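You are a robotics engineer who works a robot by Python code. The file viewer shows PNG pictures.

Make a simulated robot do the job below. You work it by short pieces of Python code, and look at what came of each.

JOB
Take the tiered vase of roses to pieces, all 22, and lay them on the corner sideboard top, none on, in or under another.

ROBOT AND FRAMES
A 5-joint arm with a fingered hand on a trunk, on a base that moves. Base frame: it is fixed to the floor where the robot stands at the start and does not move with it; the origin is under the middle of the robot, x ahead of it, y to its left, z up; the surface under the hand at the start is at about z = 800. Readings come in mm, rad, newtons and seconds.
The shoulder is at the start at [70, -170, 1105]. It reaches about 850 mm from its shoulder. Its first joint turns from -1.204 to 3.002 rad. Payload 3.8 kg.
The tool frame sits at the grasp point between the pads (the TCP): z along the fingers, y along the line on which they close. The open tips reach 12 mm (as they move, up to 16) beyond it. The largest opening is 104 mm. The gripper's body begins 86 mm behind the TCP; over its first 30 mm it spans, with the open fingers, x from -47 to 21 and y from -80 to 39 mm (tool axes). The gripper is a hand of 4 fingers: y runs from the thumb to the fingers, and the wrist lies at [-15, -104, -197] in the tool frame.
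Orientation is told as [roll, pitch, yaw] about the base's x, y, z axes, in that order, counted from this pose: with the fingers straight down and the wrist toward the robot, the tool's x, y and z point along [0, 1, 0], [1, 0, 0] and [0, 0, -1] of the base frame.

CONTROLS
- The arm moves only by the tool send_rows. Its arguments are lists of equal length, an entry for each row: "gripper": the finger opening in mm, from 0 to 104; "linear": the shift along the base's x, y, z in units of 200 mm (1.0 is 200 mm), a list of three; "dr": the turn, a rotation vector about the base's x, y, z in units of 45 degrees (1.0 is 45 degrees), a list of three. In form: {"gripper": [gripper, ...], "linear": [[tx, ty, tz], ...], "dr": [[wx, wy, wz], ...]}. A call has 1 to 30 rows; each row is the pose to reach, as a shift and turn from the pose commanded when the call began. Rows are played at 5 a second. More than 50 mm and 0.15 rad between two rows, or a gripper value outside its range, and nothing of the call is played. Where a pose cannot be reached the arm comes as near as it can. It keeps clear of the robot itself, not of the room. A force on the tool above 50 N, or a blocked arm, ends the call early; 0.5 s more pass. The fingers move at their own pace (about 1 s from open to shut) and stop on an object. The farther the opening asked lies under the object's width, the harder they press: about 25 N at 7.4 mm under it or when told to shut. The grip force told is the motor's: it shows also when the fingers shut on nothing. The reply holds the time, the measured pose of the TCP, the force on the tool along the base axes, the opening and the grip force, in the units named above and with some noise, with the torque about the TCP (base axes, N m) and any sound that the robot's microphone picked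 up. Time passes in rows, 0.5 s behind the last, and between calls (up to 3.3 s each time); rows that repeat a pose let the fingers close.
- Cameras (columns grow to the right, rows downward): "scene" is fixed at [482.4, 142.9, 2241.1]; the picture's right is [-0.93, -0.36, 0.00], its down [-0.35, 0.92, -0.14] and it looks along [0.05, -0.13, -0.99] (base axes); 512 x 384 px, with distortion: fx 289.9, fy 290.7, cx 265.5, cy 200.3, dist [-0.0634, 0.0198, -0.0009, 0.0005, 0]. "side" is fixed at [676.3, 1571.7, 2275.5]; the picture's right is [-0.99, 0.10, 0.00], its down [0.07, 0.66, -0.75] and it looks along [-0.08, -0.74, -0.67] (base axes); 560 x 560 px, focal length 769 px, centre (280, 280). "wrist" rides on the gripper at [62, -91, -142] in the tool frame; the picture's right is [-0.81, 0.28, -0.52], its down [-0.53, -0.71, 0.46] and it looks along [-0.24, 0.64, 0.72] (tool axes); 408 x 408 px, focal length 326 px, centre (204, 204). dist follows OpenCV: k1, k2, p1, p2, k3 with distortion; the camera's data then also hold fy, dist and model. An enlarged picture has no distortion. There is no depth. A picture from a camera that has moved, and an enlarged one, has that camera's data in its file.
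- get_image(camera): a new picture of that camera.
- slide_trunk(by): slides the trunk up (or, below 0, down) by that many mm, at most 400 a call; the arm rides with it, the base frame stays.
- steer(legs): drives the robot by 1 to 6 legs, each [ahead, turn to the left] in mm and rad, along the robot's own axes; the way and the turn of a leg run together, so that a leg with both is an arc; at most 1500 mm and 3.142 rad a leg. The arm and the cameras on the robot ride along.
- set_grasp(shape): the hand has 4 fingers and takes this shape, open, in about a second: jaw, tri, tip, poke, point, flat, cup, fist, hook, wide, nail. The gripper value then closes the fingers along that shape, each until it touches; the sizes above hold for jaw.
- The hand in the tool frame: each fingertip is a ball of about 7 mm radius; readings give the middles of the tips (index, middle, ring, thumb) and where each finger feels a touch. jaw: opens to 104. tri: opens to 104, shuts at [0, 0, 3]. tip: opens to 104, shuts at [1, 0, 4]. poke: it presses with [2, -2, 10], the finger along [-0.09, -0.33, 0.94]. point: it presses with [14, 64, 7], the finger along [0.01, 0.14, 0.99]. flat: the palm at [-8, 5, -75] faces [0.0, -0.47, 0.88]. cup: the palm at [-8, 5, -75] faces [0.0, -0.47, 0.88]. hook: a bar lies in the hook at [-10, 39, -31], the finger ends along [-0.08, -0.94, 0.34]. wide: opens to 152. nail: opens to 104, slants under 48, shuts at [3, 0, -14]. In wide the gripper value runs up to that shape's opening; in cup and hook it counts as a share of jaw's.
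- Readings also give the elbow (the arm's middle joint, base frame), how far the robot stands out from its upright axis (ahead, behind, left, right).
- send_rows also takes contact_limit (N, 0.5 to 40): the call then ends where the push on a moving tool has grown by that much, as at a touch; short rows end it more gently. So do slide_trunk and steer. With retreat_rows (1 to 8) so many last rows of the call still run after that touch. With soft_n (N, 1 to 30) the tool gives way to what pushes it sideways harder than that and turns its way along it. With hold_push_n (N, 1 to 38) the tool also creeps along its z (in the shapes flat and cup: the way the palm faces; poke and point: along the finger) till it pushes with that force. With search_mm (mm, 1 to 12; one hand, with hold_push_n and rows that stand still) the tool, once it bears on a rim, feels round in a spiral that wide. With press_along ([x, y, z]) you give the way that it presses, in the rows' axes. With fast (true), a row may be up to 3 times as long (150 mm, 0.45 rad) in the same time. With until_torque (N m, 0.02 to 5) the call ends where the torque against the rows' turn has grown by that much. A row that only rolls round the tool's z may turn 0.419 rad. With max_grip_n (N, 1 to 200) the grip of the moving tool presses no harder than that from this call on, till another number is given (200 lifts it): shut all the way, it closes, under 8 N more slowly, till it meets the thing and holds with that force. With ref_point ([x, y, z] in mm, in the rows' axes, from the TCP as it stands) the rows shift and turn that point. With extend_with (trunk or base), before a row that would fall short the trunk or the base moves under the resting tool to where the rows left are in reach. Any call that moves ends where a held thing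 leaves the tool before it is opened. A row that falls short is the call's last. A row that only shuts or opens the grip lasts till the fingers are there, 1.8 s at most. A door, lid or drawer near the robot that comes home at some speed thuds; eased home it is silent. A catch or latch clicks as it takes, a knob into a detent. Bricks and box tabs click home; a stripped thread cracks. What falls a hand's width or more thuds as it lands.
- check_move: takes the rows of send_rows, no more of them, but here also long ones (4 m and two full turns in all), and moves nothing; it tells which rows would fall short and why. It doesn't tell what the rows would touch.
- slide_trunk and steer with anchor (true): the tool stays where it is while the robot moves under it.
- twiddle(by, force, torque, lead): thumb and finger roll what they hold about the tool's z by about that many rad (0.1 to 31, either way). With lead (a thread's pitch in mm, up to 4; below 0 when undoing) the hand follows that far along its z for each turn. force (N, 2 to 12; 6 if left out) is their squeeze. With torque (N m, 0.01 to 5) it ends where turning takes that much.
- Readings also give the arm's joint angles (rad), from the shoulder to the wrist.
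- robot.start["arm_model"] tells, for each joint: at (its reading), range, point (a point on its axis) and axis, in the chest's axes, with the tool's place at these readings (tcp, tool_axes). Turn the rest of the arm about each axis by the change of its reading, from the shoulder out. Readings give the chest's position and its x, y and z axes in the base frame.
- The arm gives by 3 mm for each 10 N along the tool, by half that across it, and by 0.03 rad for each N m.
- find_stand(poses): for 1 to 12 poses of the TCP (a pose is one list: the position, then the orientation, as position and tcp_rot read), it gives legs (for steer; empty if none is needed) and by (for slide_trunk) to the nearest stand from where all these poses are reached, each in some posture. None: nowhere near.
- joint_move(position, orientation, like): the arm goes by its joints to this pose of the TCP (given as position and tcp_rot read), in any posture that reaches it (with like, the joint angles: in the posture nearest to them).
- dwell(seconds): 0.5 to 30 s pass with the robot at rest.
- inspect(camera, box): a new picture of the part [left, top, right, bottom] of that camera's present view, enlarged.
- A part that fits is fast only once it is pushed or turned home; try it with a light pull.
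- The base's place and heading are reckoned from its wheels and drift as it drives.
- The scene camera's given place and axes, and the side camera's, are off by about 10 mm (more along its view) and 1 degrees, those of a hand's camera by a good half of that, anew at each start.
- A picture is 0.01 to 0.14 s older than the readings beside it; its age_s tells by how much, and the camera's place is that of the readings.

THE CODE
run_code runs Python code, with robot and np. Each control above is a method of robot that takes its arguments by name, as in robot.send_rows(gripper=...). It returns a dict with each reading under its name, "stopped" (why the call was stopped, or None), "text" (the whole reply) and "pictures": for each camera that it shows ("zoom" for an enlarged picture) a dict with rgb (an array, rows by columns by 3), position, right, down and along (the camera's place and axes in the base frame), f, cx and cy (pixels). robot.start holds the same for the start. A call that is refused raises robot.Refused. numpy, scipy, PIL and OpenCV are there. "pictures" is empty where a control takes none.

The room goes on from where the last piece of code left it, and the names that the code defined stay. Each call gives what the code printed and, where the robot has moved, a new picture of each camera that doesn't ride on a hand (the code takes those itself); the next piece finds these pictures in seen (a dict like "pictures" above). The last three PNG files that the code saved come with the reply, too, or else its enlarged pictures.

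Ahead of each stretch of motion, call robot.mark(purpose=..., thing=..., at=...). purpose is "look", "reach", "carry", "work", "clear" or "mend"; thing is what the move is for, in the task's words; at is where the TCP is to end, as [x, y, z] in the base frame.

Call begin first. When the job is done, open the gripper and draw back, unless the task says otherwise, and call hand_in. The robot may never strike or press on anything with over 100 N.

Request:
begin()

```text
The code runs in /workdir/runs/start0.
time: 0.0
position: [611.6, -331.2, 1318.5]
tcp_rot: [0.0, 0.001, 0.0]
force: [-0.2, -0.6, 0.1]
torque: [0.04, 0.01, -0.01]
gripper_width: 103.6
gripper_force: 0.1
shape: jaw
fingertips: [[6.0, 58.2, 2.3], [-11.5, 58.2, 4.1], [-28.2, 59.3, 0.1], [-0.5, -59.1, 2.2]]
joint angles: [2.217, 0.286, 0.0, 0.23, 0.0, -1.801, -0.286]
elbow: [315.0, -264.0, 1326.2]
trunk travel left (down, up): [-557.0, 383.0]
robot x, y, heading: [-3.0, 2.5, -0.0]
stands out: [688.0, 272.0, 309.0, 391.0]
chest position: [1.1, -0.4, 1105.2]
chest axes: [[1.0, 0.0, -0.0001], [0.0, 1.0, 0.0002], [0.0001, -0.0002, 1.0]]
at 0 s; pictures: scene, side
```

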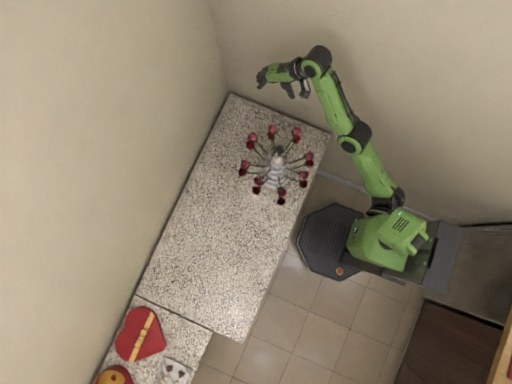

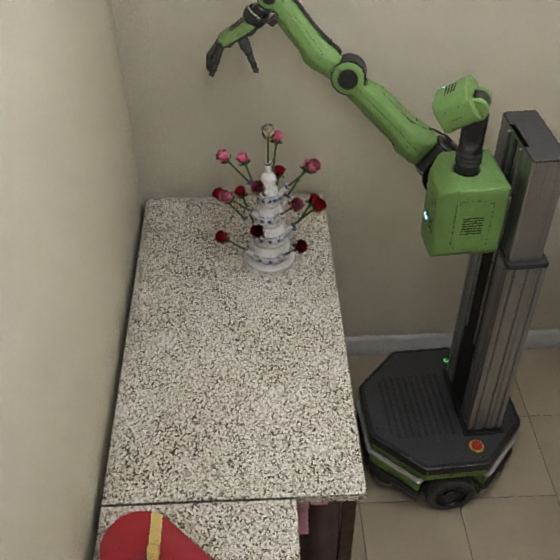

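```python
import json
from PIL import Image
s=robot.start
print({k:v for k,v in s.items() if k not in('pictures','text')})
for k,p in s['pictures'].items():
    print(k,{a:b for a,b in p.items() if a!='rgb'})
r=robot.inspect(camera='side',box=[200,115,340,285]); Image.fromarray(r['pictures']['zoom']['rgb']).save('a.png'); print(r['text'], r['pictures']['zoom']['rgb'].shape)
print({a:b for a,b in r['pictures']['zoom'].items() if a!='rgb'})
r=robot.inspect(camera='scene',box=[225,115,325,215]); Image.fromarray(r['pictures']['zoom']['rgb']).save('b.png')
print({a:b for a,b in r['pictures']['zoom'].items() if a!='rgb'})
r=robot.get_image(camera='wrist'); Image.fromarray(r['pictures']['wrist']['rgb']).save('c.png')
print({a:b for a,b in r['pictures']['wrist'].items() if a!='rgb'})
```

```text
{'stopped': None, 'time': 0.0, 'position': [611.6, -331.2, 1318.5], 'tcp_rot': [0.0, 0.001, 0.0], 'force': [-0.2, -0.6, 0.1], 'torque': [0.04, 0.01, -0.01], 'gripper_width': 103.6, 'gripper_force': 0.1, 'shape': 'jaw', 'fingertips': [[6.0, 58.2, 2.3], [-11.5, 58.2, 4.1], [-28.2, 59.3, 0.1], [-0.5, -59.1, 2.2]], 'joint angles': [2.217, 0.286, 0.0, 0.23, 0.0, -1.801, -0.286], 'elbow': [315.0, -264.0, 1326.2], 'trunk travel left (down, up)': [-557.0, 383.0], 'robot x, y, heading': [-3.0, 2.5, -0.0], 'stands out': [688.0, 272.0, 309.0, 391.0], 'chest position': [1.1, -0.4, 1105.2], 'chest axes': [[1.0, 0.0, -0.0001], [0.0, 1.0, 0.0002], [0.0001, -0.0002, 1.0]], 'arm_model': {'at': [2.21639, 0.28693, 0.0, 0.23108, 0.0, -1.8017, -0.28693], 'range': [[-1.15192, 2.96706], [-0.40143, 2.56563], [0.0, 0.0], [0.03491, 2.51327], [0.0, 0.0], [-2.00713, 2.00713], [-3.00197, 3.00197]], 'point': [[69.9, -100.2, 0.1], [69.9, -169.4, 0.1], [148.0, -198.2, 58.9], [312.2, -265.4, 219.7], [389.9, -292.3, 268.2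], [507.1, -345.4, 411.7], [540.2, -345.4, 367.8]], 'axis': [[0.0, -1.0, 0.0002], [0.6017, -0.0002, -0.7987], [0.0, 0.0, 0.0], [-0.2261, -0.9591, -0.1701], [0.0, 0.0, 0.0], [-0.2261, -0.9591, -0.1701], [0.6018, -0.0002, -0.7986]], 'slides': [False, False, False, False, False, False, False], 'tcp': [611.5, -330.5, 214.5], 'tool_axes': [[0.0, 1.0, -0.0002], [1.0, 0.0, 0.0], [0.0, -0.0002, -1.0]]}}
scene {'position': array([ 482.4,  142.9, 2241.1]), 'right': array([-0.9341, -0.3571,  0.    ]), 'down': array([-0.3534,  0.9243, -0.144 ]), 'along': array([ 0.0514, -0.1345, -0.9896]), 'f': 289.9, 'cx': 265.5, 'cy': 200.3, 'fy': 290.7, 'dist': array([-0.0634,  0.0198, -0.0009,  0.0005,  0.    ]), 'model': 'radial', 'age_s': 0.088}
wrist {'position': array([ 520.2, -268. , 1462. ]), 'right': array([ 0.2739, -0.8109,  0.5171]), 'down': array([-0.7136, -0.5318, -0.456 ]), 'along': array([ 0.6448, -0.244 , -0.7244]), 'f': 326.1, 'cx': 204.0, 'cy': 204.0, 'age_s': 0.023}
side {'position': array([ 676.3, 1571.7, 2275.5]), 'right': array([-0.9948,  0.1015,  0.    ]), 'down': array([ 0.0676,  0.6626, -0.7459]), 'along': array([-0.0757, -0.742 , -0.6661]), 'f': 769.3, 'cx': 280.0, 'cy': 280.0, 'age_s': 0.102}
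3.29 times; it has an f, cx and cy of its own (560, 560, 3)
{'position': array([ 676.3, 1571.7, 2275.5]), 'right': array([-0.9948,  0.1015,  0.    ]), 'down': array([ 0.0676,  0.6626, -0.7459]), 'along': array([-0.0757, -0.742 , -0.6661]), 'f': 2534.1, 'cx': 312.9, 'cy': 543.5, 'age_s': 0.102}
{'position': array([ 482.4,  142.9, 2241.1]), 'right': array([-0.9341, -0.3571,  0.    ]), 'down': array([-0.3534,  0.9243, -0.144 ]), 'along': array([ 0.0514, -0.1345, -0.9896]), 'f': 1109.4, 'cx': 219.2, 'cy': 327.6, 'age_s': 0.088}
{'position': array([ 520.2, -268. , 1462. ]), 'right': array([ 0.2739, -0.8109,  0.5171]), 'down': array([-0.7136, -0.5318, -0.456 ]), 'along': array([ 0.6448, -0.244 , -0.7244]), 'f': 326.1, 'cx': 204.0, 'cy': 204.0, 'age_s': 0.023}
at 0 s; pictures: a.png, b.png, c.png
```

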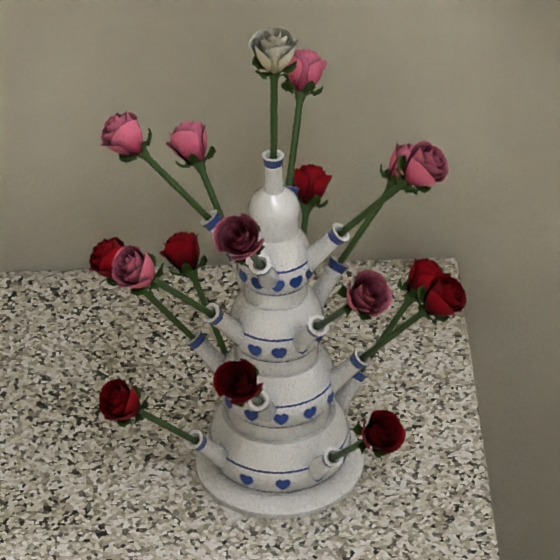

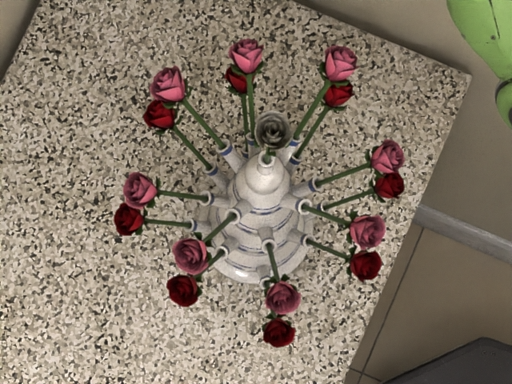

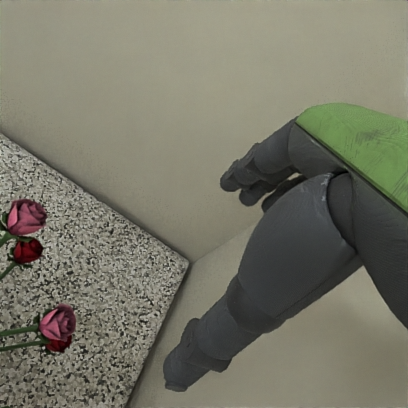

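```python
Z={}
def zoom(cam,box,name,save=True):
    r=robot.inspect(camera=cam,box=box); p=r['pictures']['zoom']; Z[name]=p
    if save: Image.fromarray(p['rgb']).save(name+'.png')
    return p
def up(p,name,k=2):
    im=Image.fromarray(p['rgb']); im=im.resize((im.width*k,im.height*k),Image.LANCZOS); im.save(name+'.png')
p=zoom('side',[215,118,333,236],'s1',False); up(p,'s1')
p=zoom('side',[212,175,330,293],'s2',False); up(p,'s2')
p=zoom('scene',[220,122,332,206],'t1',False); up(p,'t1')
for n in Z: print(n,Z[n]['rgb'].shape,Z[n]['f'],Z[n]['cx'],Z[n]['cy'])
```

```text
s1 (560, 560, 3) 3650.9 308.5 768.8
s2 (560, 560, 3) 3650.9 322.7 498.3
t1 (384, 512, 3) 1317.0 207.7 357.5
at 0 s; pictures: s1.png, s2.png, t1.png
```

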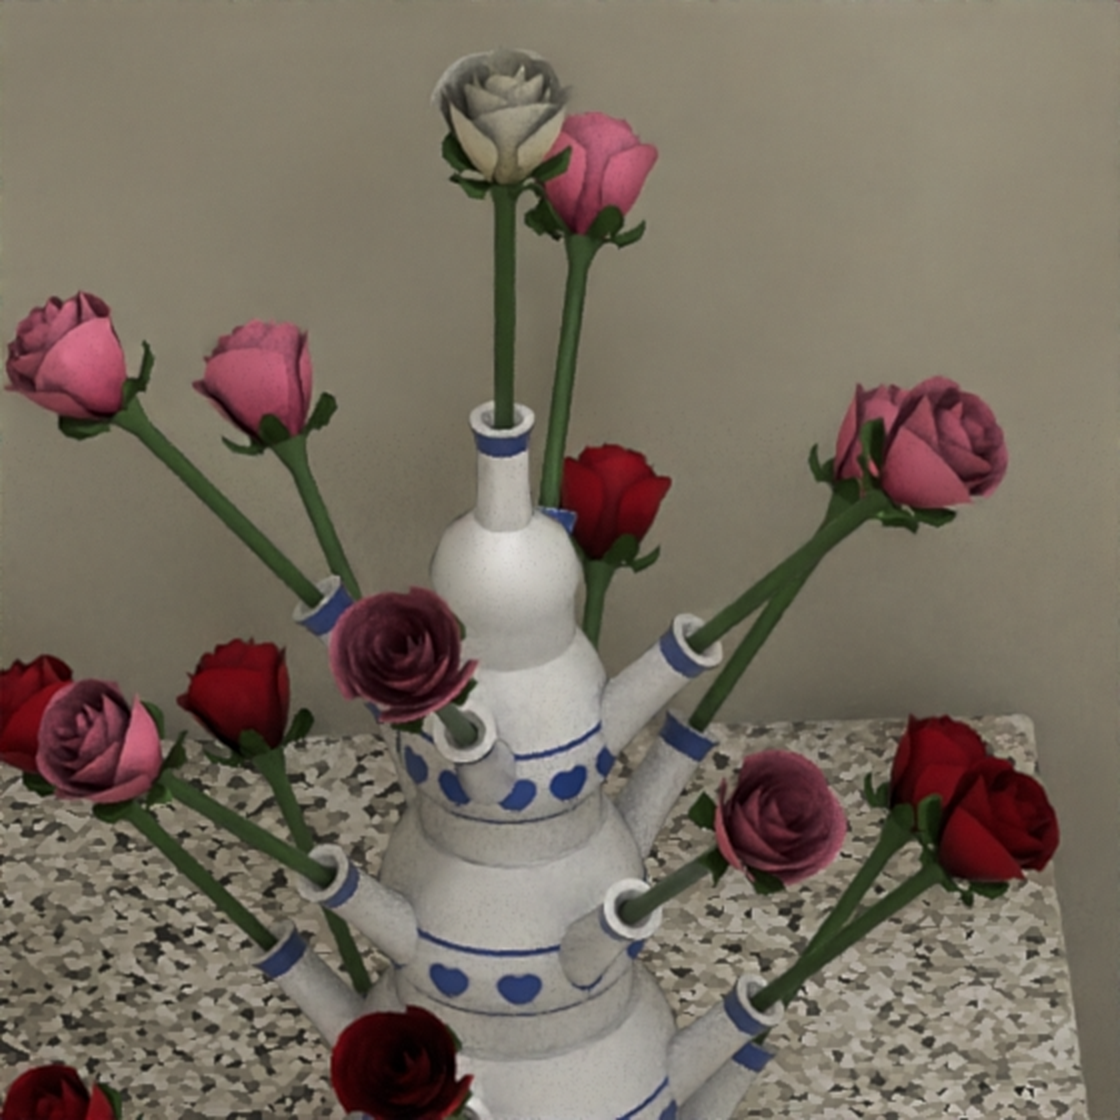

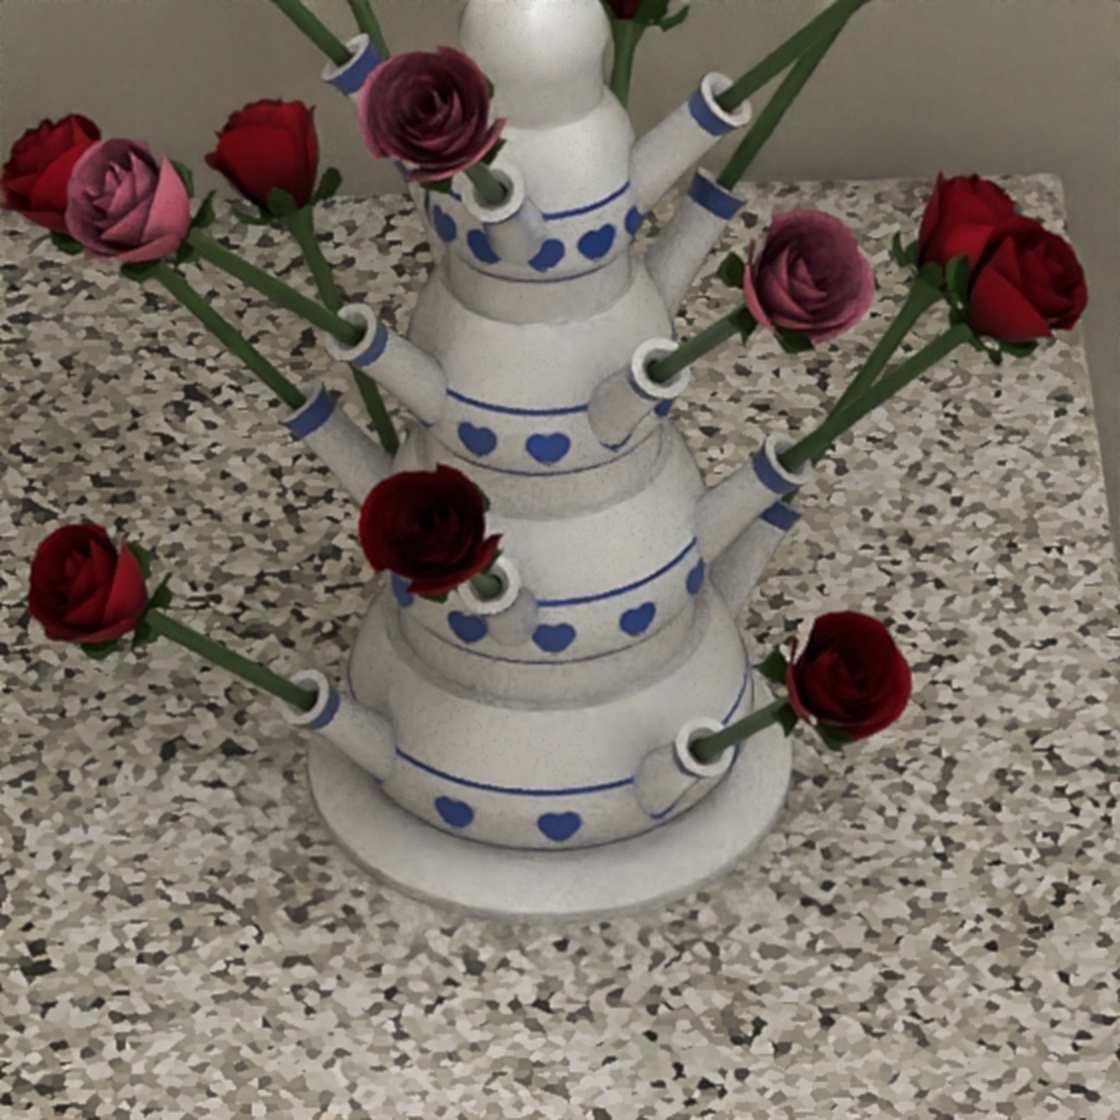

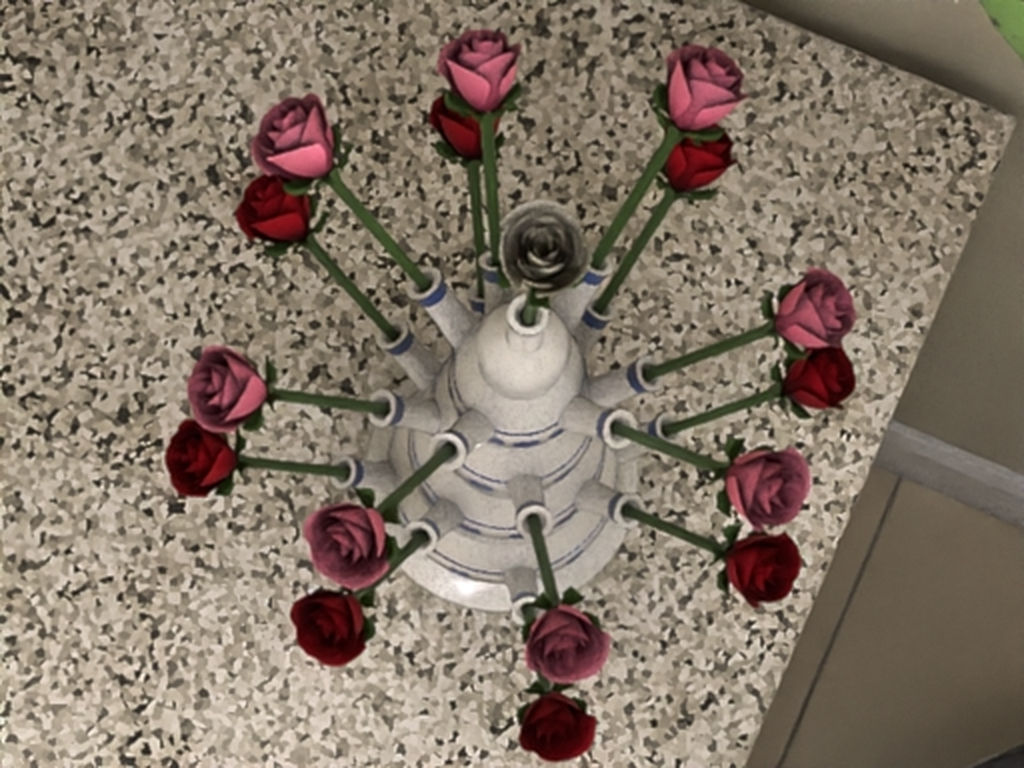

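```python
np.set_printoptions(precision=3,suppress=True,linewidth=150)
import cv2
from scipy.spatial.transform import Rotation as Rot
from scipy.optimize import least_squares
def ray(p,u,v):
    x=(u-p['cx'])/p['f']; y=(v-p['cy'])/p.get('fy',p['f'])
    if 'dist' in p and p['dist'] is not None:
        q=cv2.undistortPoints(np.array([[[x,y]]],float),np.eye(3),np.array(p['dist'],float))[0,0]; x,y=q
    d=x*np.array(p['right'])+y*np.array(p['down'])+np.array(p['along'])
    return np.array(p['position'],float),d/np.linalg.norm(d)
def tri(rs):
    A=np.zeros((3,3));b=np.zeros(3)
    for o,d in rs:
        M=np.eye(3)-np.outer(d,d);A+=M;b+=M@o
    X=np.linalg.solve(A,b)
    return X,[round(float(np.linalg.norm(np.cross(X-o,d))),1) for o,d in rs]
def onz(r,z): o,d=r; return o+d*(z-o[2])/d[2]
M={ # mouths
'top':(('s1',503,418),('t1',527,315)),
'4f':(('s1',465,735),('t1',447,447)),'4d':(('s1',697,641),('t1',615,428)),'4h':(('s1',320,600),('t1',426,283)),'4b':(('s1',555,513),('t1',598,266)),
'3g':(('s1',322,873),('t1',385,407)),'3e':(('s1',630,908),('t1',533,517)),'3c':(('s1',692,728),('t1',643,376)),
'2f':(('s2',490,586),('t1',422,537)),'2d':(('s2',786,463),('t1',625,509)),'2h':(('s2',305,407),('t1',396,337)),
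'1g':(('s2',310,697),('t1',347,472)),'1c':(('s2',783,508),('t1',660,428))}
H={'top':(('s1',503,112),('t1',543,245)),
'4f':(('s1',403,652),('t1',347,543)),'4d':(('s1',940,445),('t1',768,485)),'4h':(('s1',68,358),('t1',293,137)),'4b':(('s1',598,172),('t1',705,85)),
'3g':(('s1',100,740),('t1',225,388)),'3e':(('s1',782,817),('t1',567,645)),'3c':(('s1',885,430),('t1',815,308)),'3a':(('s1',257,378),('t1',480,68)),
'2f':(('s2',428,530),('t1',328,627)),'2d':(('s2',1025,280),('t1',764,568)),'2h':(('s2',55,172),('t1',274,208)),'2b':(('s1',612,500),('t1',698,155)),
'1g':(('s2',87,583),('t1',200,458)),'1e':(('s2',850,675),('t1',557,727)),'1c':(('s2',965,225),('t1',820,375)),'1a':(('s2',265,153),('t1',465,125))}
for nm,D in(('mouth',M),('head',H)):
  for k,v in D.items():
    print(nm,k,*tri([ray(Z[n],u/2,w/2) for n,u,w in v]))
S=robot.start['pictures']
for a,b in [((231,92),(147,199)),((331,133),(324,194)),((243,342),(366,494)),((135,294),(103,503))]:
    print(tri([ray(S['scene'],*a),ray(S['side'],*b)]))
p=zoom('side',[195,0,300,105],'hs',False); up(p,'hs')
p=zoom('scene',[245,40,335,108],'ht',False); up(p,'ht')
r=robot.get_image(camera='wrist'); Z['w0']=r['pictures']['wrist']; up(Z['w0'],'w0',3)
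```

```text
mouth top [ 543.577 -187.289 1130.282] [14.2, 14.2]
mouth 4f [ 560.33  -137.179 1056.98 ] [14.7, 14.7]
mouth 4d [ 490.418 -172.682 1059.325] [15.4, 15.4]
mouth 4h [ 596.903 -205.74  1059.787] [14.8, 14.8]
mouth 4b [ 524.852 -241.837 1060.434] [15.1, 15.1]
mouth 3g [ 600.883 -159.938  994.617] [14.3, 14.3]
mouth 3e [ 513.607 -134.924  992.929] [15.2, 15.2]
mouth 3c [ 487.168 -218.885  995.694] [16.2, 16.2]
mouth 2f [ 565.127 -119.513  928.141] [15.2, 15.2]
mouth 2d [ 472.438 -170.233  927.061] [16.5, 16.5]
mouth 2h [ 614.285 -212.058  929.295] [15.8, 15.8]
mouth 1g [ 619.071 -150.68   865.417] [16.0, 16.0]
mouth 1c [ 467.862 -234.225  860.272] [19.3, 19.3]
head top [ 541.785 -186.762 1229.921] [13.4, 13.4]
head 4f [ 580.656  -63.647 1137.975] [13.0, 13.0]
head 4d [ 421.411 -153.363 1133.469] [12.6, 12.6]
head 4h [ 665.973 -223.176 1137.254] [15.0, 15.0]
head 4b [ 505.472 -311.858 1133.445] [15.7, 15.7]
head 3g [ 663.84  -122.59  1074.184] [14.0, 14.0]
head 3e [ 476.885  -68.073 1070.844] [14.0, 14.0]
head 3c [ 424.615 -254.976 1073.062] [14.9, 14.9]
head 3a [ 608.634 -307.24  1072.313] [15.1, 15.1]
head 2f [ 586.536  -46.997 1007.451] [14.0, 14.0]
head 2d [ 402.591 -149.055 1004.332] [13.8, 13.8]
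head 2h [ 684.376 -228.931 1010.49 ] [14.9, 14.9]
head 2b [ 500.196 -330.043 1004.885] [16.4, 16.4]
head 1g [ 683.264 -114.036  944.42 ] [14.8, 14.8]
head 1e [466.719 -51.003 940.428] [15.3, 15.3]
head 1c [ 404.401 -268.46   939.159] [15.9, 15.9]
head 1a [ 619.235 -325.008  944.969] [16.2, 16.2]
(array([ 919.656, -527.947,  797.298]), [19.6, 19.6])
(array([ 339.434, -511.763,  779.77 ]), [23.2, 23.2])
(array([400.464, 631.514, 774.01 ]), [13.1, 13.1])
(array([977.118, 607.768, 797.856]), [11.4, 11.4])
at 0 s; pictures: hs.png, ht.png, w0.png
```

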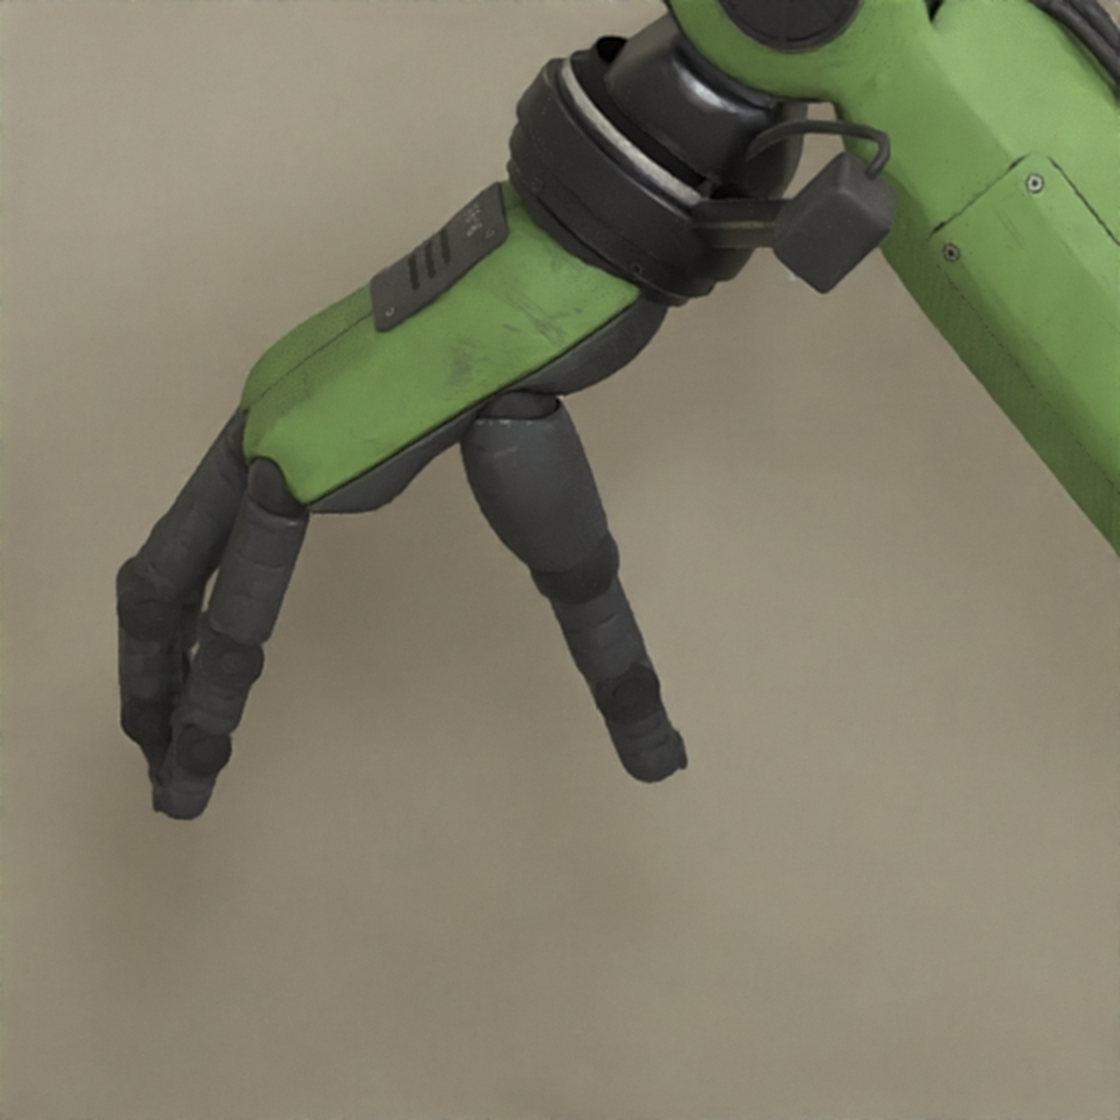

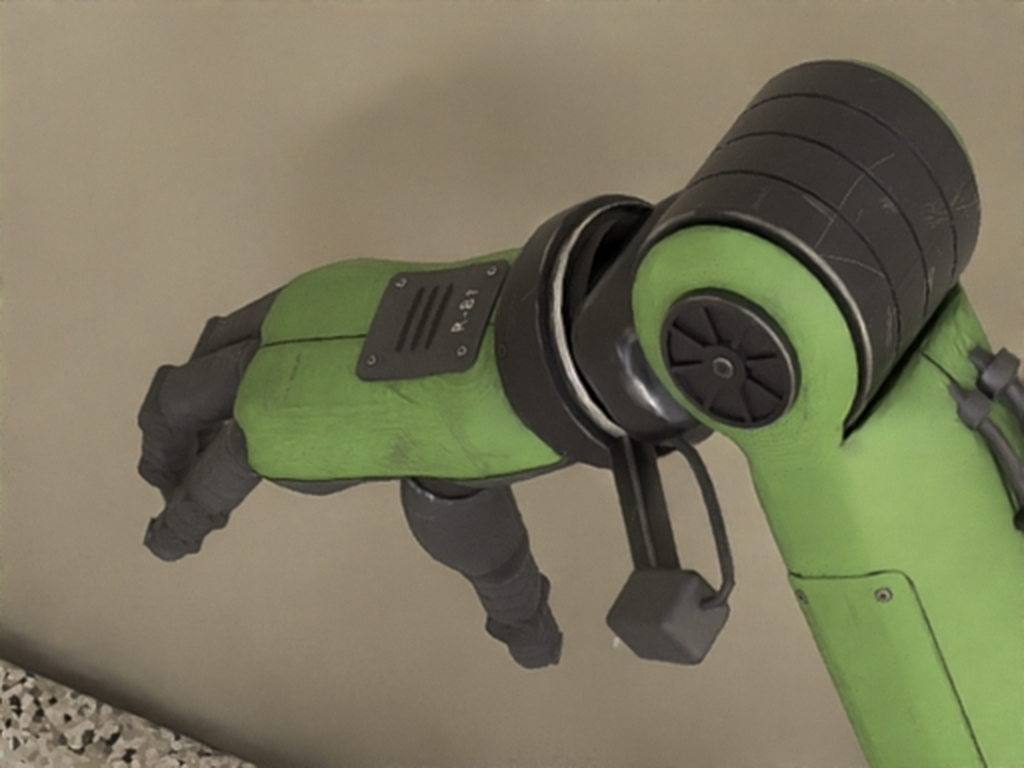

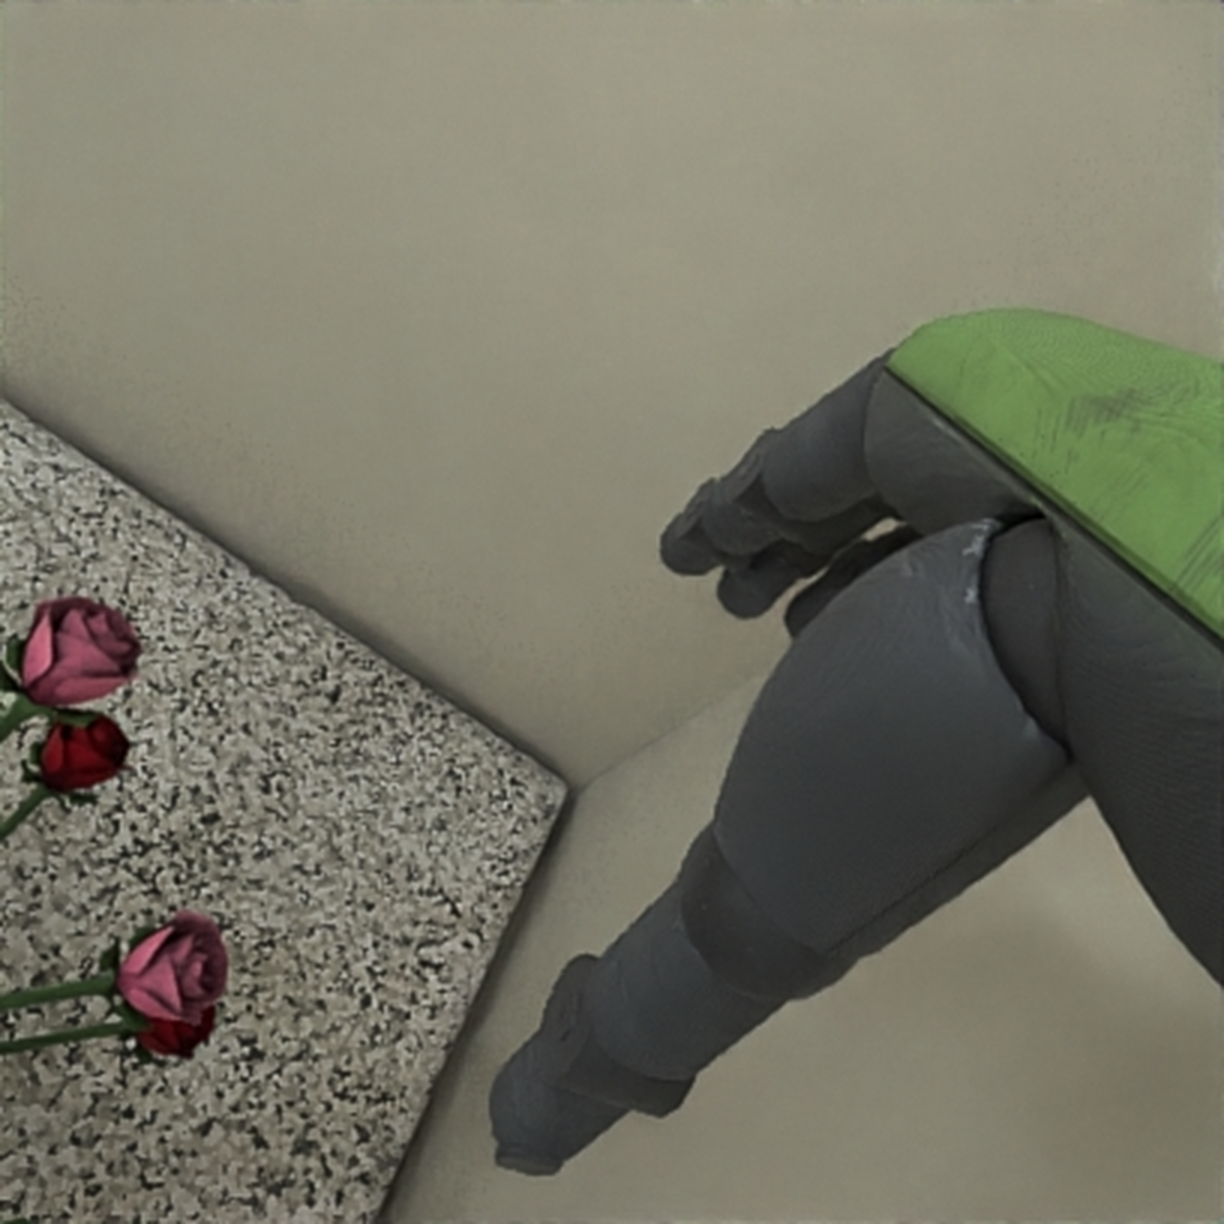

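```python
import time, os
print(os.cpu_count())
AM=robot.start['arm_model']
JI=[0,1,3,5,6]
Q0=np.array(AM['at'])[JI]; JP=np.array(AM['point'])[JI]; JA=np.array(AM['axis'])[JI]; JA/=np.linalg.norm(JA,axis=1)[:,None]
JR=np.array(AM['range'])[JI]
T0p=np.array(AM['tcp']); T0R=np.array(AM['tool_axes']).T
R0=np.array([[0,1,0],[1,0,0],[0,0,-1]],float).T
def rodr(a,t):
    K=np.array([[0,-a[2],a[1]],[a[2],0,-a[0]],[-a[1],a[0],0]]); return np.eye(3)+np.sin(t)*K+(1-np.cos(t))*K@K
def fk_chest(q):
    R=np.eye(3);t=np.zeros(3);pts=[];axs=[]
    for i in range(5):
        pts.append(R@JP[i]+t);axs.append(R@JA[i])
        Ri=rodr(JA[i],q[i]-Q0[i]); t=t+R@(JP[i]-Ri@JP[i]); R=R@Ri
    return R@T0p+t,R@T0R,np.array(pts),np.array(axs)
def rpy2R(r): return Rot.from_euler('xyz',r).as_matrix()@R0
def R2rpy(R): return Rot.from_matrix(R@R0.T).as_euler('xyz')
p,R,pts,axs=fk_chest(Q0); print(p,R,pts)
print(np.linalg.norm(pts[2]-pts[1]),np.linalg.norm(pts[3]-pts[2]),(pts-pts[1])@axs[2],(p-pts[1])@axs[2])
for lin,dr in [([0,1,0],[0,0,0]),([0,0,0],[0,0,0.1]),([0,0,0],[0,0,0.3]),([0,0,0],[0,0.5,0]),([0,2,-2],[0,0,0])]:
    r=robot.check_move(gripper=[100],linear=[lin],dr=[dr]); print({k:v for k,v in r.items() if k!='pictures'})
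print(robot.find_stand(poses=[[600,-170,820,0,0,0]]))
print([m for m in dir(robot) if not m.startswith('_')])
p=zoom('scene',[280,180,480,330],'bt',False); up(p,'bt')
p=zoom('side',[300,290,560,550],'bs',False); up(p,'bs')
```

```text
2
[ 611.5 -330.5  214.5] [[ 0.  1.  0.]
 [ 1.  0. -0.]
 [-0.  0. -1.]] [[  69.9 -100.2    0.1]
 [  69.9 -169.4    0.1]
 [ 312.2 -265.4  219.7]
 [ 507.1 -345.4  411.7]
 [ 540.2 -345.4  367.8]]
340.8070568518205 285.0438738159444 [-66.372   0.     -0.064  -0.062  -0.079] -4.414348853201707
{'stopped': None, 'text': 'would fall short: row 1 (row 1: the arm is stretched; short by 191.0 mm and 0.0 rad; no clear posture reaches the last pose from here; with extend_with the robot looks for a place from which the rows are in reach)\nfingertips at the last pose, as now bent (base frame): [[670.0, -125.0, 1316.0], [671.0, -142.0, 1315.0], [671.0, -159.0, 1319.0], [553.0, -131.0, 1317.0]]', 'would fall short': 'row 1 (row 1: the arm is stretched; short by 191.0 mm and 0.0 rad; no clear posture reaches the last pose from here; with extend_with the robot looks for a place from which the rows are in reach)', 'fingertips at the last pose, as now bent (base frame)': [[670.0, -125.0, 1316.0], [671.0, -142.0, 1315.0], [671.0, -159.0, 1319.0], [553.0, -131.0, 1317.0]]}
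{'stopped': None, 'text': 'every row is in reach\nfingertips at the last pose, as now bent (base frame): [[669.0, -320.0, 1316.0], [671.0, -337.0, 1315.0], [673.0, -354.0, 1319.0], [553.0, -335.0, 1317.0]]', 'every row is in reach': '', 'fingertips at the last pose, as now bent (base frame)': [[669.0, -320.0, 1316.0], [671.0, -337.0, 1315.0], [673.0, -354.0, 1319.0], [553.0, -335.0, 1317.0]]}
{'stopped': None, 'text': 'would fall short: row 1 (row 1: the arm is stretched; short by 1.0 mm and 0.209 rad; no clear posture reaches the last pose from here; with extend_with the robot looks for a place from which the rows are in reach)\nfingertips at the last pose, as now bent (base frame): [[667.0, -311.0, 1316.0], [672.0, -328.0, 1315.0], [676.0, -344.0, 1319.0], [554.0, -344.0, 1317.0]]', 'would fall short': 'row 1 (row 1: the arm is stretched; short by 1.0 mm and 0.209 rad; no clear posture reaches the last pose from here; with extend_with the robot looks for a place from which the rows are in reach)', 'fingertips at the last pose, as now bent (base frame)': [[667.0, -311.0, 1316.0], [672.0, -328.0, 1315.0], [676.0, -344.0, 1319.0], [554.0, -344.0, 1317.0]]}
{'stopped': None, 'text': 'would fall short: row 1 (row 1: the arm is stretched; short by 1.0 mm and 0.384 rad; no clear posture reaches the last pose from here; with extend_with the robot looks for a place from which the rows are in reach)\nfingertips at the last pose, as now bent (base frame): [[664.0, -325.0, 1294.0], [665.0, -342.0, 1293.0], [666.0, -359.0, 1297.0], [556.0, -331.0, 1340.0]]', 'would fall short': 'row 1 (row 1: the arm is stretched; short by 1.0 mm and 0.384 rad; no clear posture reaches the last pose from here; with extend_with the robot looks for a place from which the rows are in reach)', 'fingertips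 at the last pose, as now bent (base frame)': [[664.0, -325.0, 1294.0], [665.0, -342.0, 1293.0], [666.0, -359.0, 1297.0], [556.0, -331.0, 1340.0]]}
{'stopped': None, 'text': 'would fall short: row 1 (row 1: the arm is stretched; short by 563.0 mm and 0.0 rad; no clear posture reaches the last pose from here; with extend_with the robot looks for a place from which the rows are in reach)\nfingertips at the last pose, as now bent (base frame): [[670.0, 75.0, 916.0], [671.0, 58.0, 915.0], [671.0, 41.0, 919.0], [553.0, 69.0, 917.0]]', 'would fall short': 'row 1 (row 1: the arm is stretched; short by 563.0 mm and 0.0 rad; no clear posture reaches the last pose from here; with extend_with the robot looks for a place from which the rows are in reach)', 'fingertips at the last pose, as now bent (base frame)': [[670.0, 75.0, 916.0], [671.0, 58.0, 915.0], [671.0, 41.0, 919.0], [553.0, 69.0, 917.0]]}
{'stopped': None, 'text': 'legs: [[0.0, 0.785], [106.1, 0.0], [0.0, -0.524]]\nby: 100.0', 'legs': [[0.0, 0.785], [106.1, 0.0], [0.0, -0.524]], 'by': 100.0, 'pictures': {}}
['Refused', 'start']
at 0 s; pictures: scene, side, bt.png, bs.png
```

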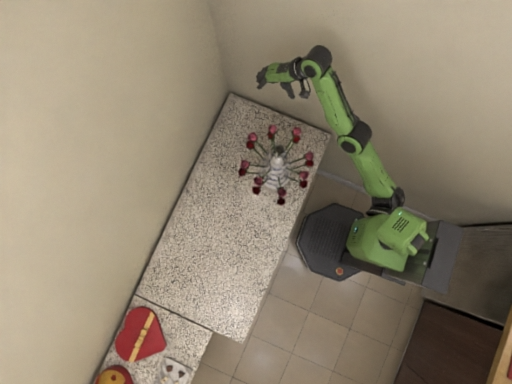

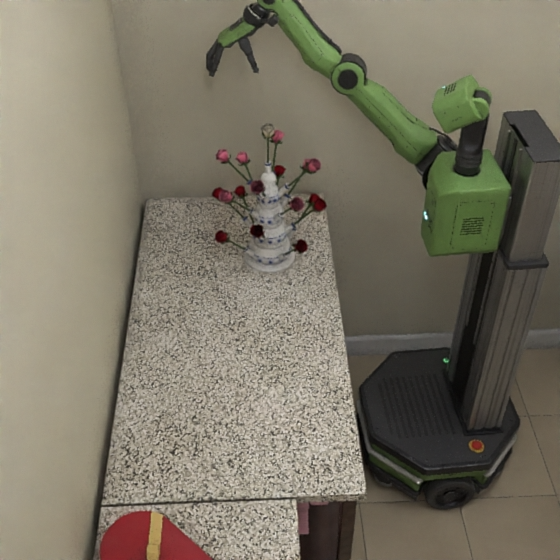

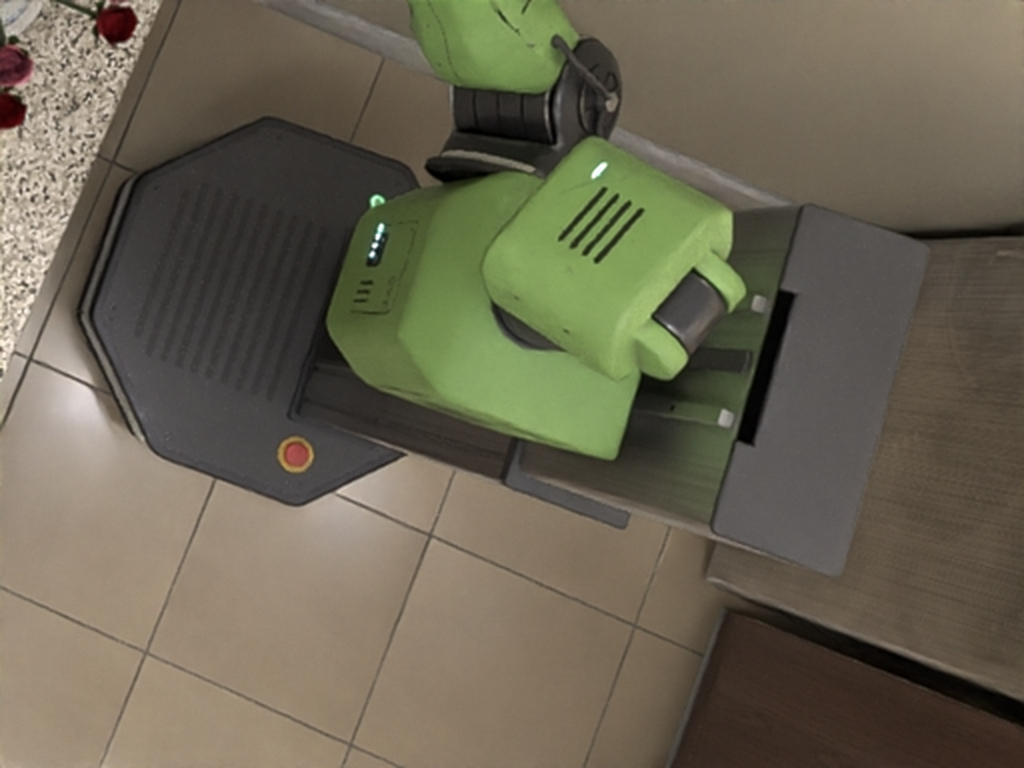

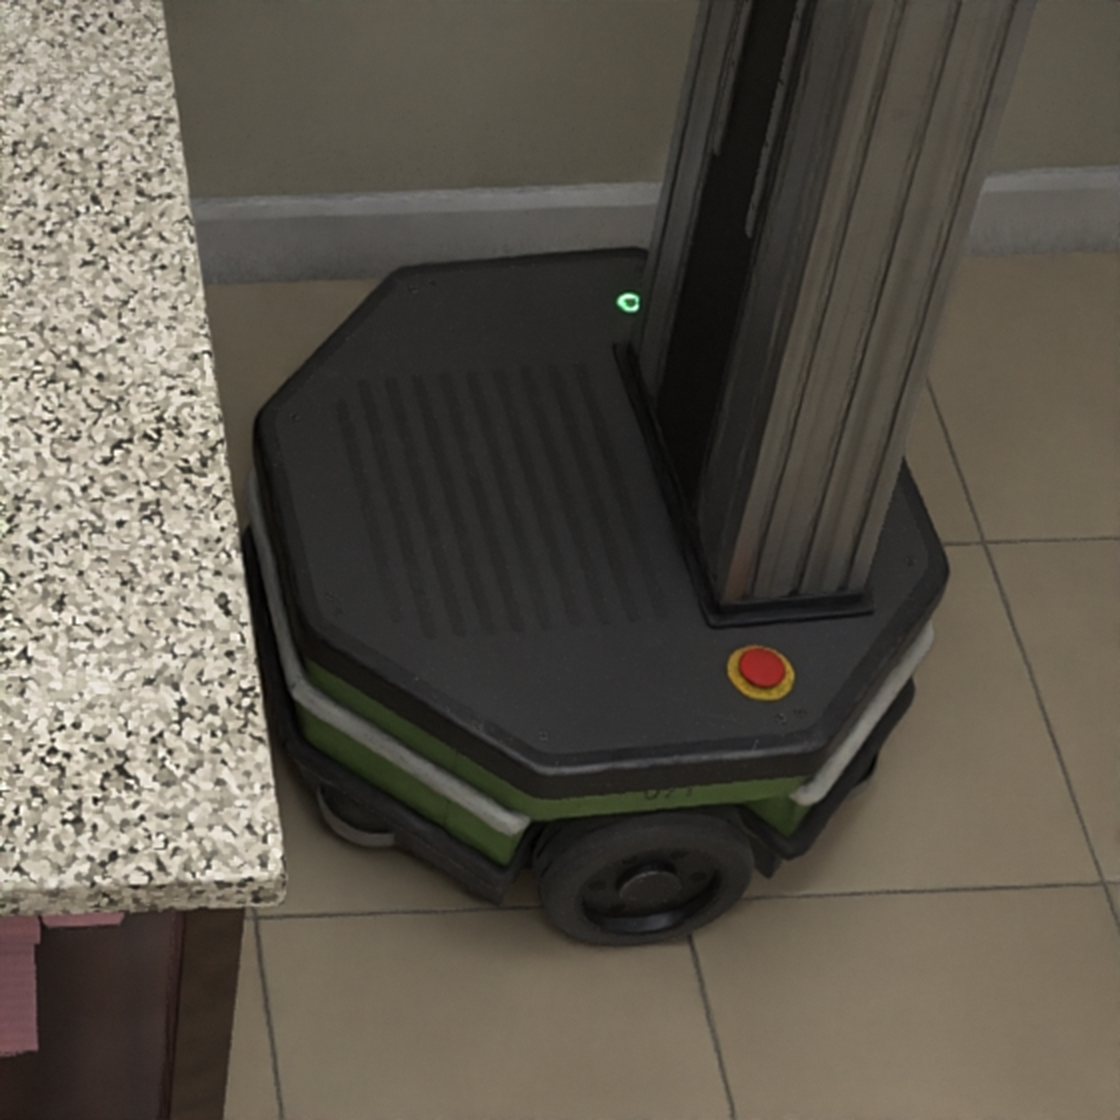

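```python
CH=np.array(robot.start['chest position'])
def fk(q,chest=None,psi=0.):
    chest=CH if chest is None else chest
    p,R,pts,axs=fk_chest(q); Rz=rodr([0,0,1],psi)
    return chest+Rz@p,Rz@R,chest+pts@Rz.T,axs@Rz.T
p0,Rc,_,_=fk(Q0)
def chk(qs):
    lin=[];dr=[]
    for q in qs:
        p,R,_,_=fk(q); lin.append(((p-p0)/200).tolist()); dr.append((Rot.from_matrix(R@Rc.T).as_rotvec()/(np.pi/4)).tolist())
    r=robot.check_move(gripper=[100]*len(lin),linear=lin,dr=dr); return r['text'].split('\n')[0]
for dq in ([0,-0.3,0,0,0],[0,-0.6,0,0,0],[0,-0.6,0,0,1.5],[-1.2,-0.6,0.8,0.5,0],[-1.2,-0.3,0.8,0.5,-2.5],[-1.6,-0.6,1.2,0.5,3.0]):
    qs=[Q0+np.array(dq)*t for t in np.linspace(0,1,31)[1:]]
    print(dq,fk(qs[-1])[0],chk(qs),'|',chk(qs[-1:]))
for d in (5,10,20,40,80):
    print(d,robot.check_move(gripper=[100],linear=[[0,d/200,0]],dr=[[0,0,0]])['text'].split('\n')[0])
for d in (0.1,0.12,0.14,0.17,0.2):
    print(d,robot.check_move(gripper=[100],linear=[[0,0,0]],dr=[[0,0,d/(np.pi/4)]])['text'].split('\n')[0])
```

```text
[0, -0.3, 0, 0, 0] [ 630.605 -157.745 1333.221] every row is in reach | would fall short: row 1 (row 1: the arm is stretched; short by 142.0 mm and 0.244 rad; another posture of the arm reaches the last pose; with extend_with the robot looks for a place from which the rows are in reach)
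[0, -0.6, 0, 0, 0] [ 606.936   14.331 1315.347] every row is in reach | would fall short: row 1 (row 1: the arm is stretched; short by 334.0 mm and 0.576 rad; another posture of the arm reaches the last pose; with extend_with the robot looks for a place from which the rows are in reach)
[0, -0.6, 0, 0, 1.5] [ 628.762   58.895 1331.786] every row is in reach | would fall short: row 1 (row 1: the arm is stretched; short by 379.0 mm and 0.873 rad; another posture of the arm reaches the last pose; with extend_with the robot looks for a place from which the rows are in reach)
[-1.2, -0.6, 0.8, 0.5, 0] [731.639  53.838 886.692] every row is in reach | would fall short: row 1 (row 1: the arm is stretched; short by 589.0 mm and 0.489 rad; another posture of the arm reaches the last pose; with extend_with the robot looks for a place from which the rows are in reach)
[-1.2, -0.3, 0.8, 0.5, -2.5] [ 810.987 -186.511  912.46 ] every row is in reach | would fall short: row 1 (row 1: the arm is stretched; short by 468.0 mm and 2.758 rad; another posture of the arm reaches the last pose; with extend_with the robot looks for a place from which the rows are in reach)
[-1.6, -0.6, 1.2, 0.5, 3.0] [716.881  22.774 838.215] would fall short: row 29, 30 (row 29: the arm would meet the robot's body; short by 9.0 mm and 0.052 rad; the last pose is in reach with the trunk moved by -200.0 mm; with extend_with the robot looks for a place from which the rows are in reach) | would fall short: row 1 (row 1: the arm is stretched; short by 603.0 mm and 2.723 rad; the last pose is in reach with the trunk moved by -200.0 mm; with extend_with the robot looks for a place from which the rows are in reach)
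5 every row is in reach
10 every row is in reach
20 would fall short: row 1 (row 1: the arm is stretched; short by 11.0 mm and 0.0 rad; no clear posture reaches the last pose from here; with extend_with the robot looks for a place from which the rows are in reach)
40 would fall short: row 1 (row 1: the arm is stretched; short by 31.0 mm and 0.0 rad; no clear posture reaches the last pose from here; with extend_with the robot looks for a place from which the rows are in reach)
80 would fall short: row 1 (row 1: the arm is stretched; short by 71.0 mm and 0.0 rad; no clear posture reaches the last pose from here; with extend_with the robot looks for a place from which the rows are in reach)
0.1 would fall short: row 1 (row 1: joint 3 at its end (1 is at the shoulder); short by 2.0 mm and 0.052 rad; no clear posture reaches the last pose from here; with extend_with the robot looks for a place from which the rows are in reach)
0.12 would fall short: row 1 (row 1: the arm is stretched; short by 1.0 mm and 0.087 rad; no clear posture reaches the last pose from here; with extend_with the robot looks for a place from which the rows are in reach)
0.14 would fall short: row 1 (row 1: the arm is stretched; short by 1.0 mm and 0.105 rad; no clear posture reaches the last pose from here; with extend_with the robot looks for a place from which the rows are in reach)
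0.17 would fall short: row 1 (row 1: joint 3 at its end (1 is at the shoulder); short by 3.0 mm and 0.122 rad; no clear posture reaches the last pose from here; with extend_with the robot looks for a place from which the rows are in reach)
0.2 would fall short: row 1 (row 1: joint 3 at its end (1 is at the shoulder); short by 2.0 mm and 0.157 rad; no clear posture reaches the last pose from here; with extend_with the robot looks for a place from which the rows are in reach)
at 0 s; pictures: scene, side
```

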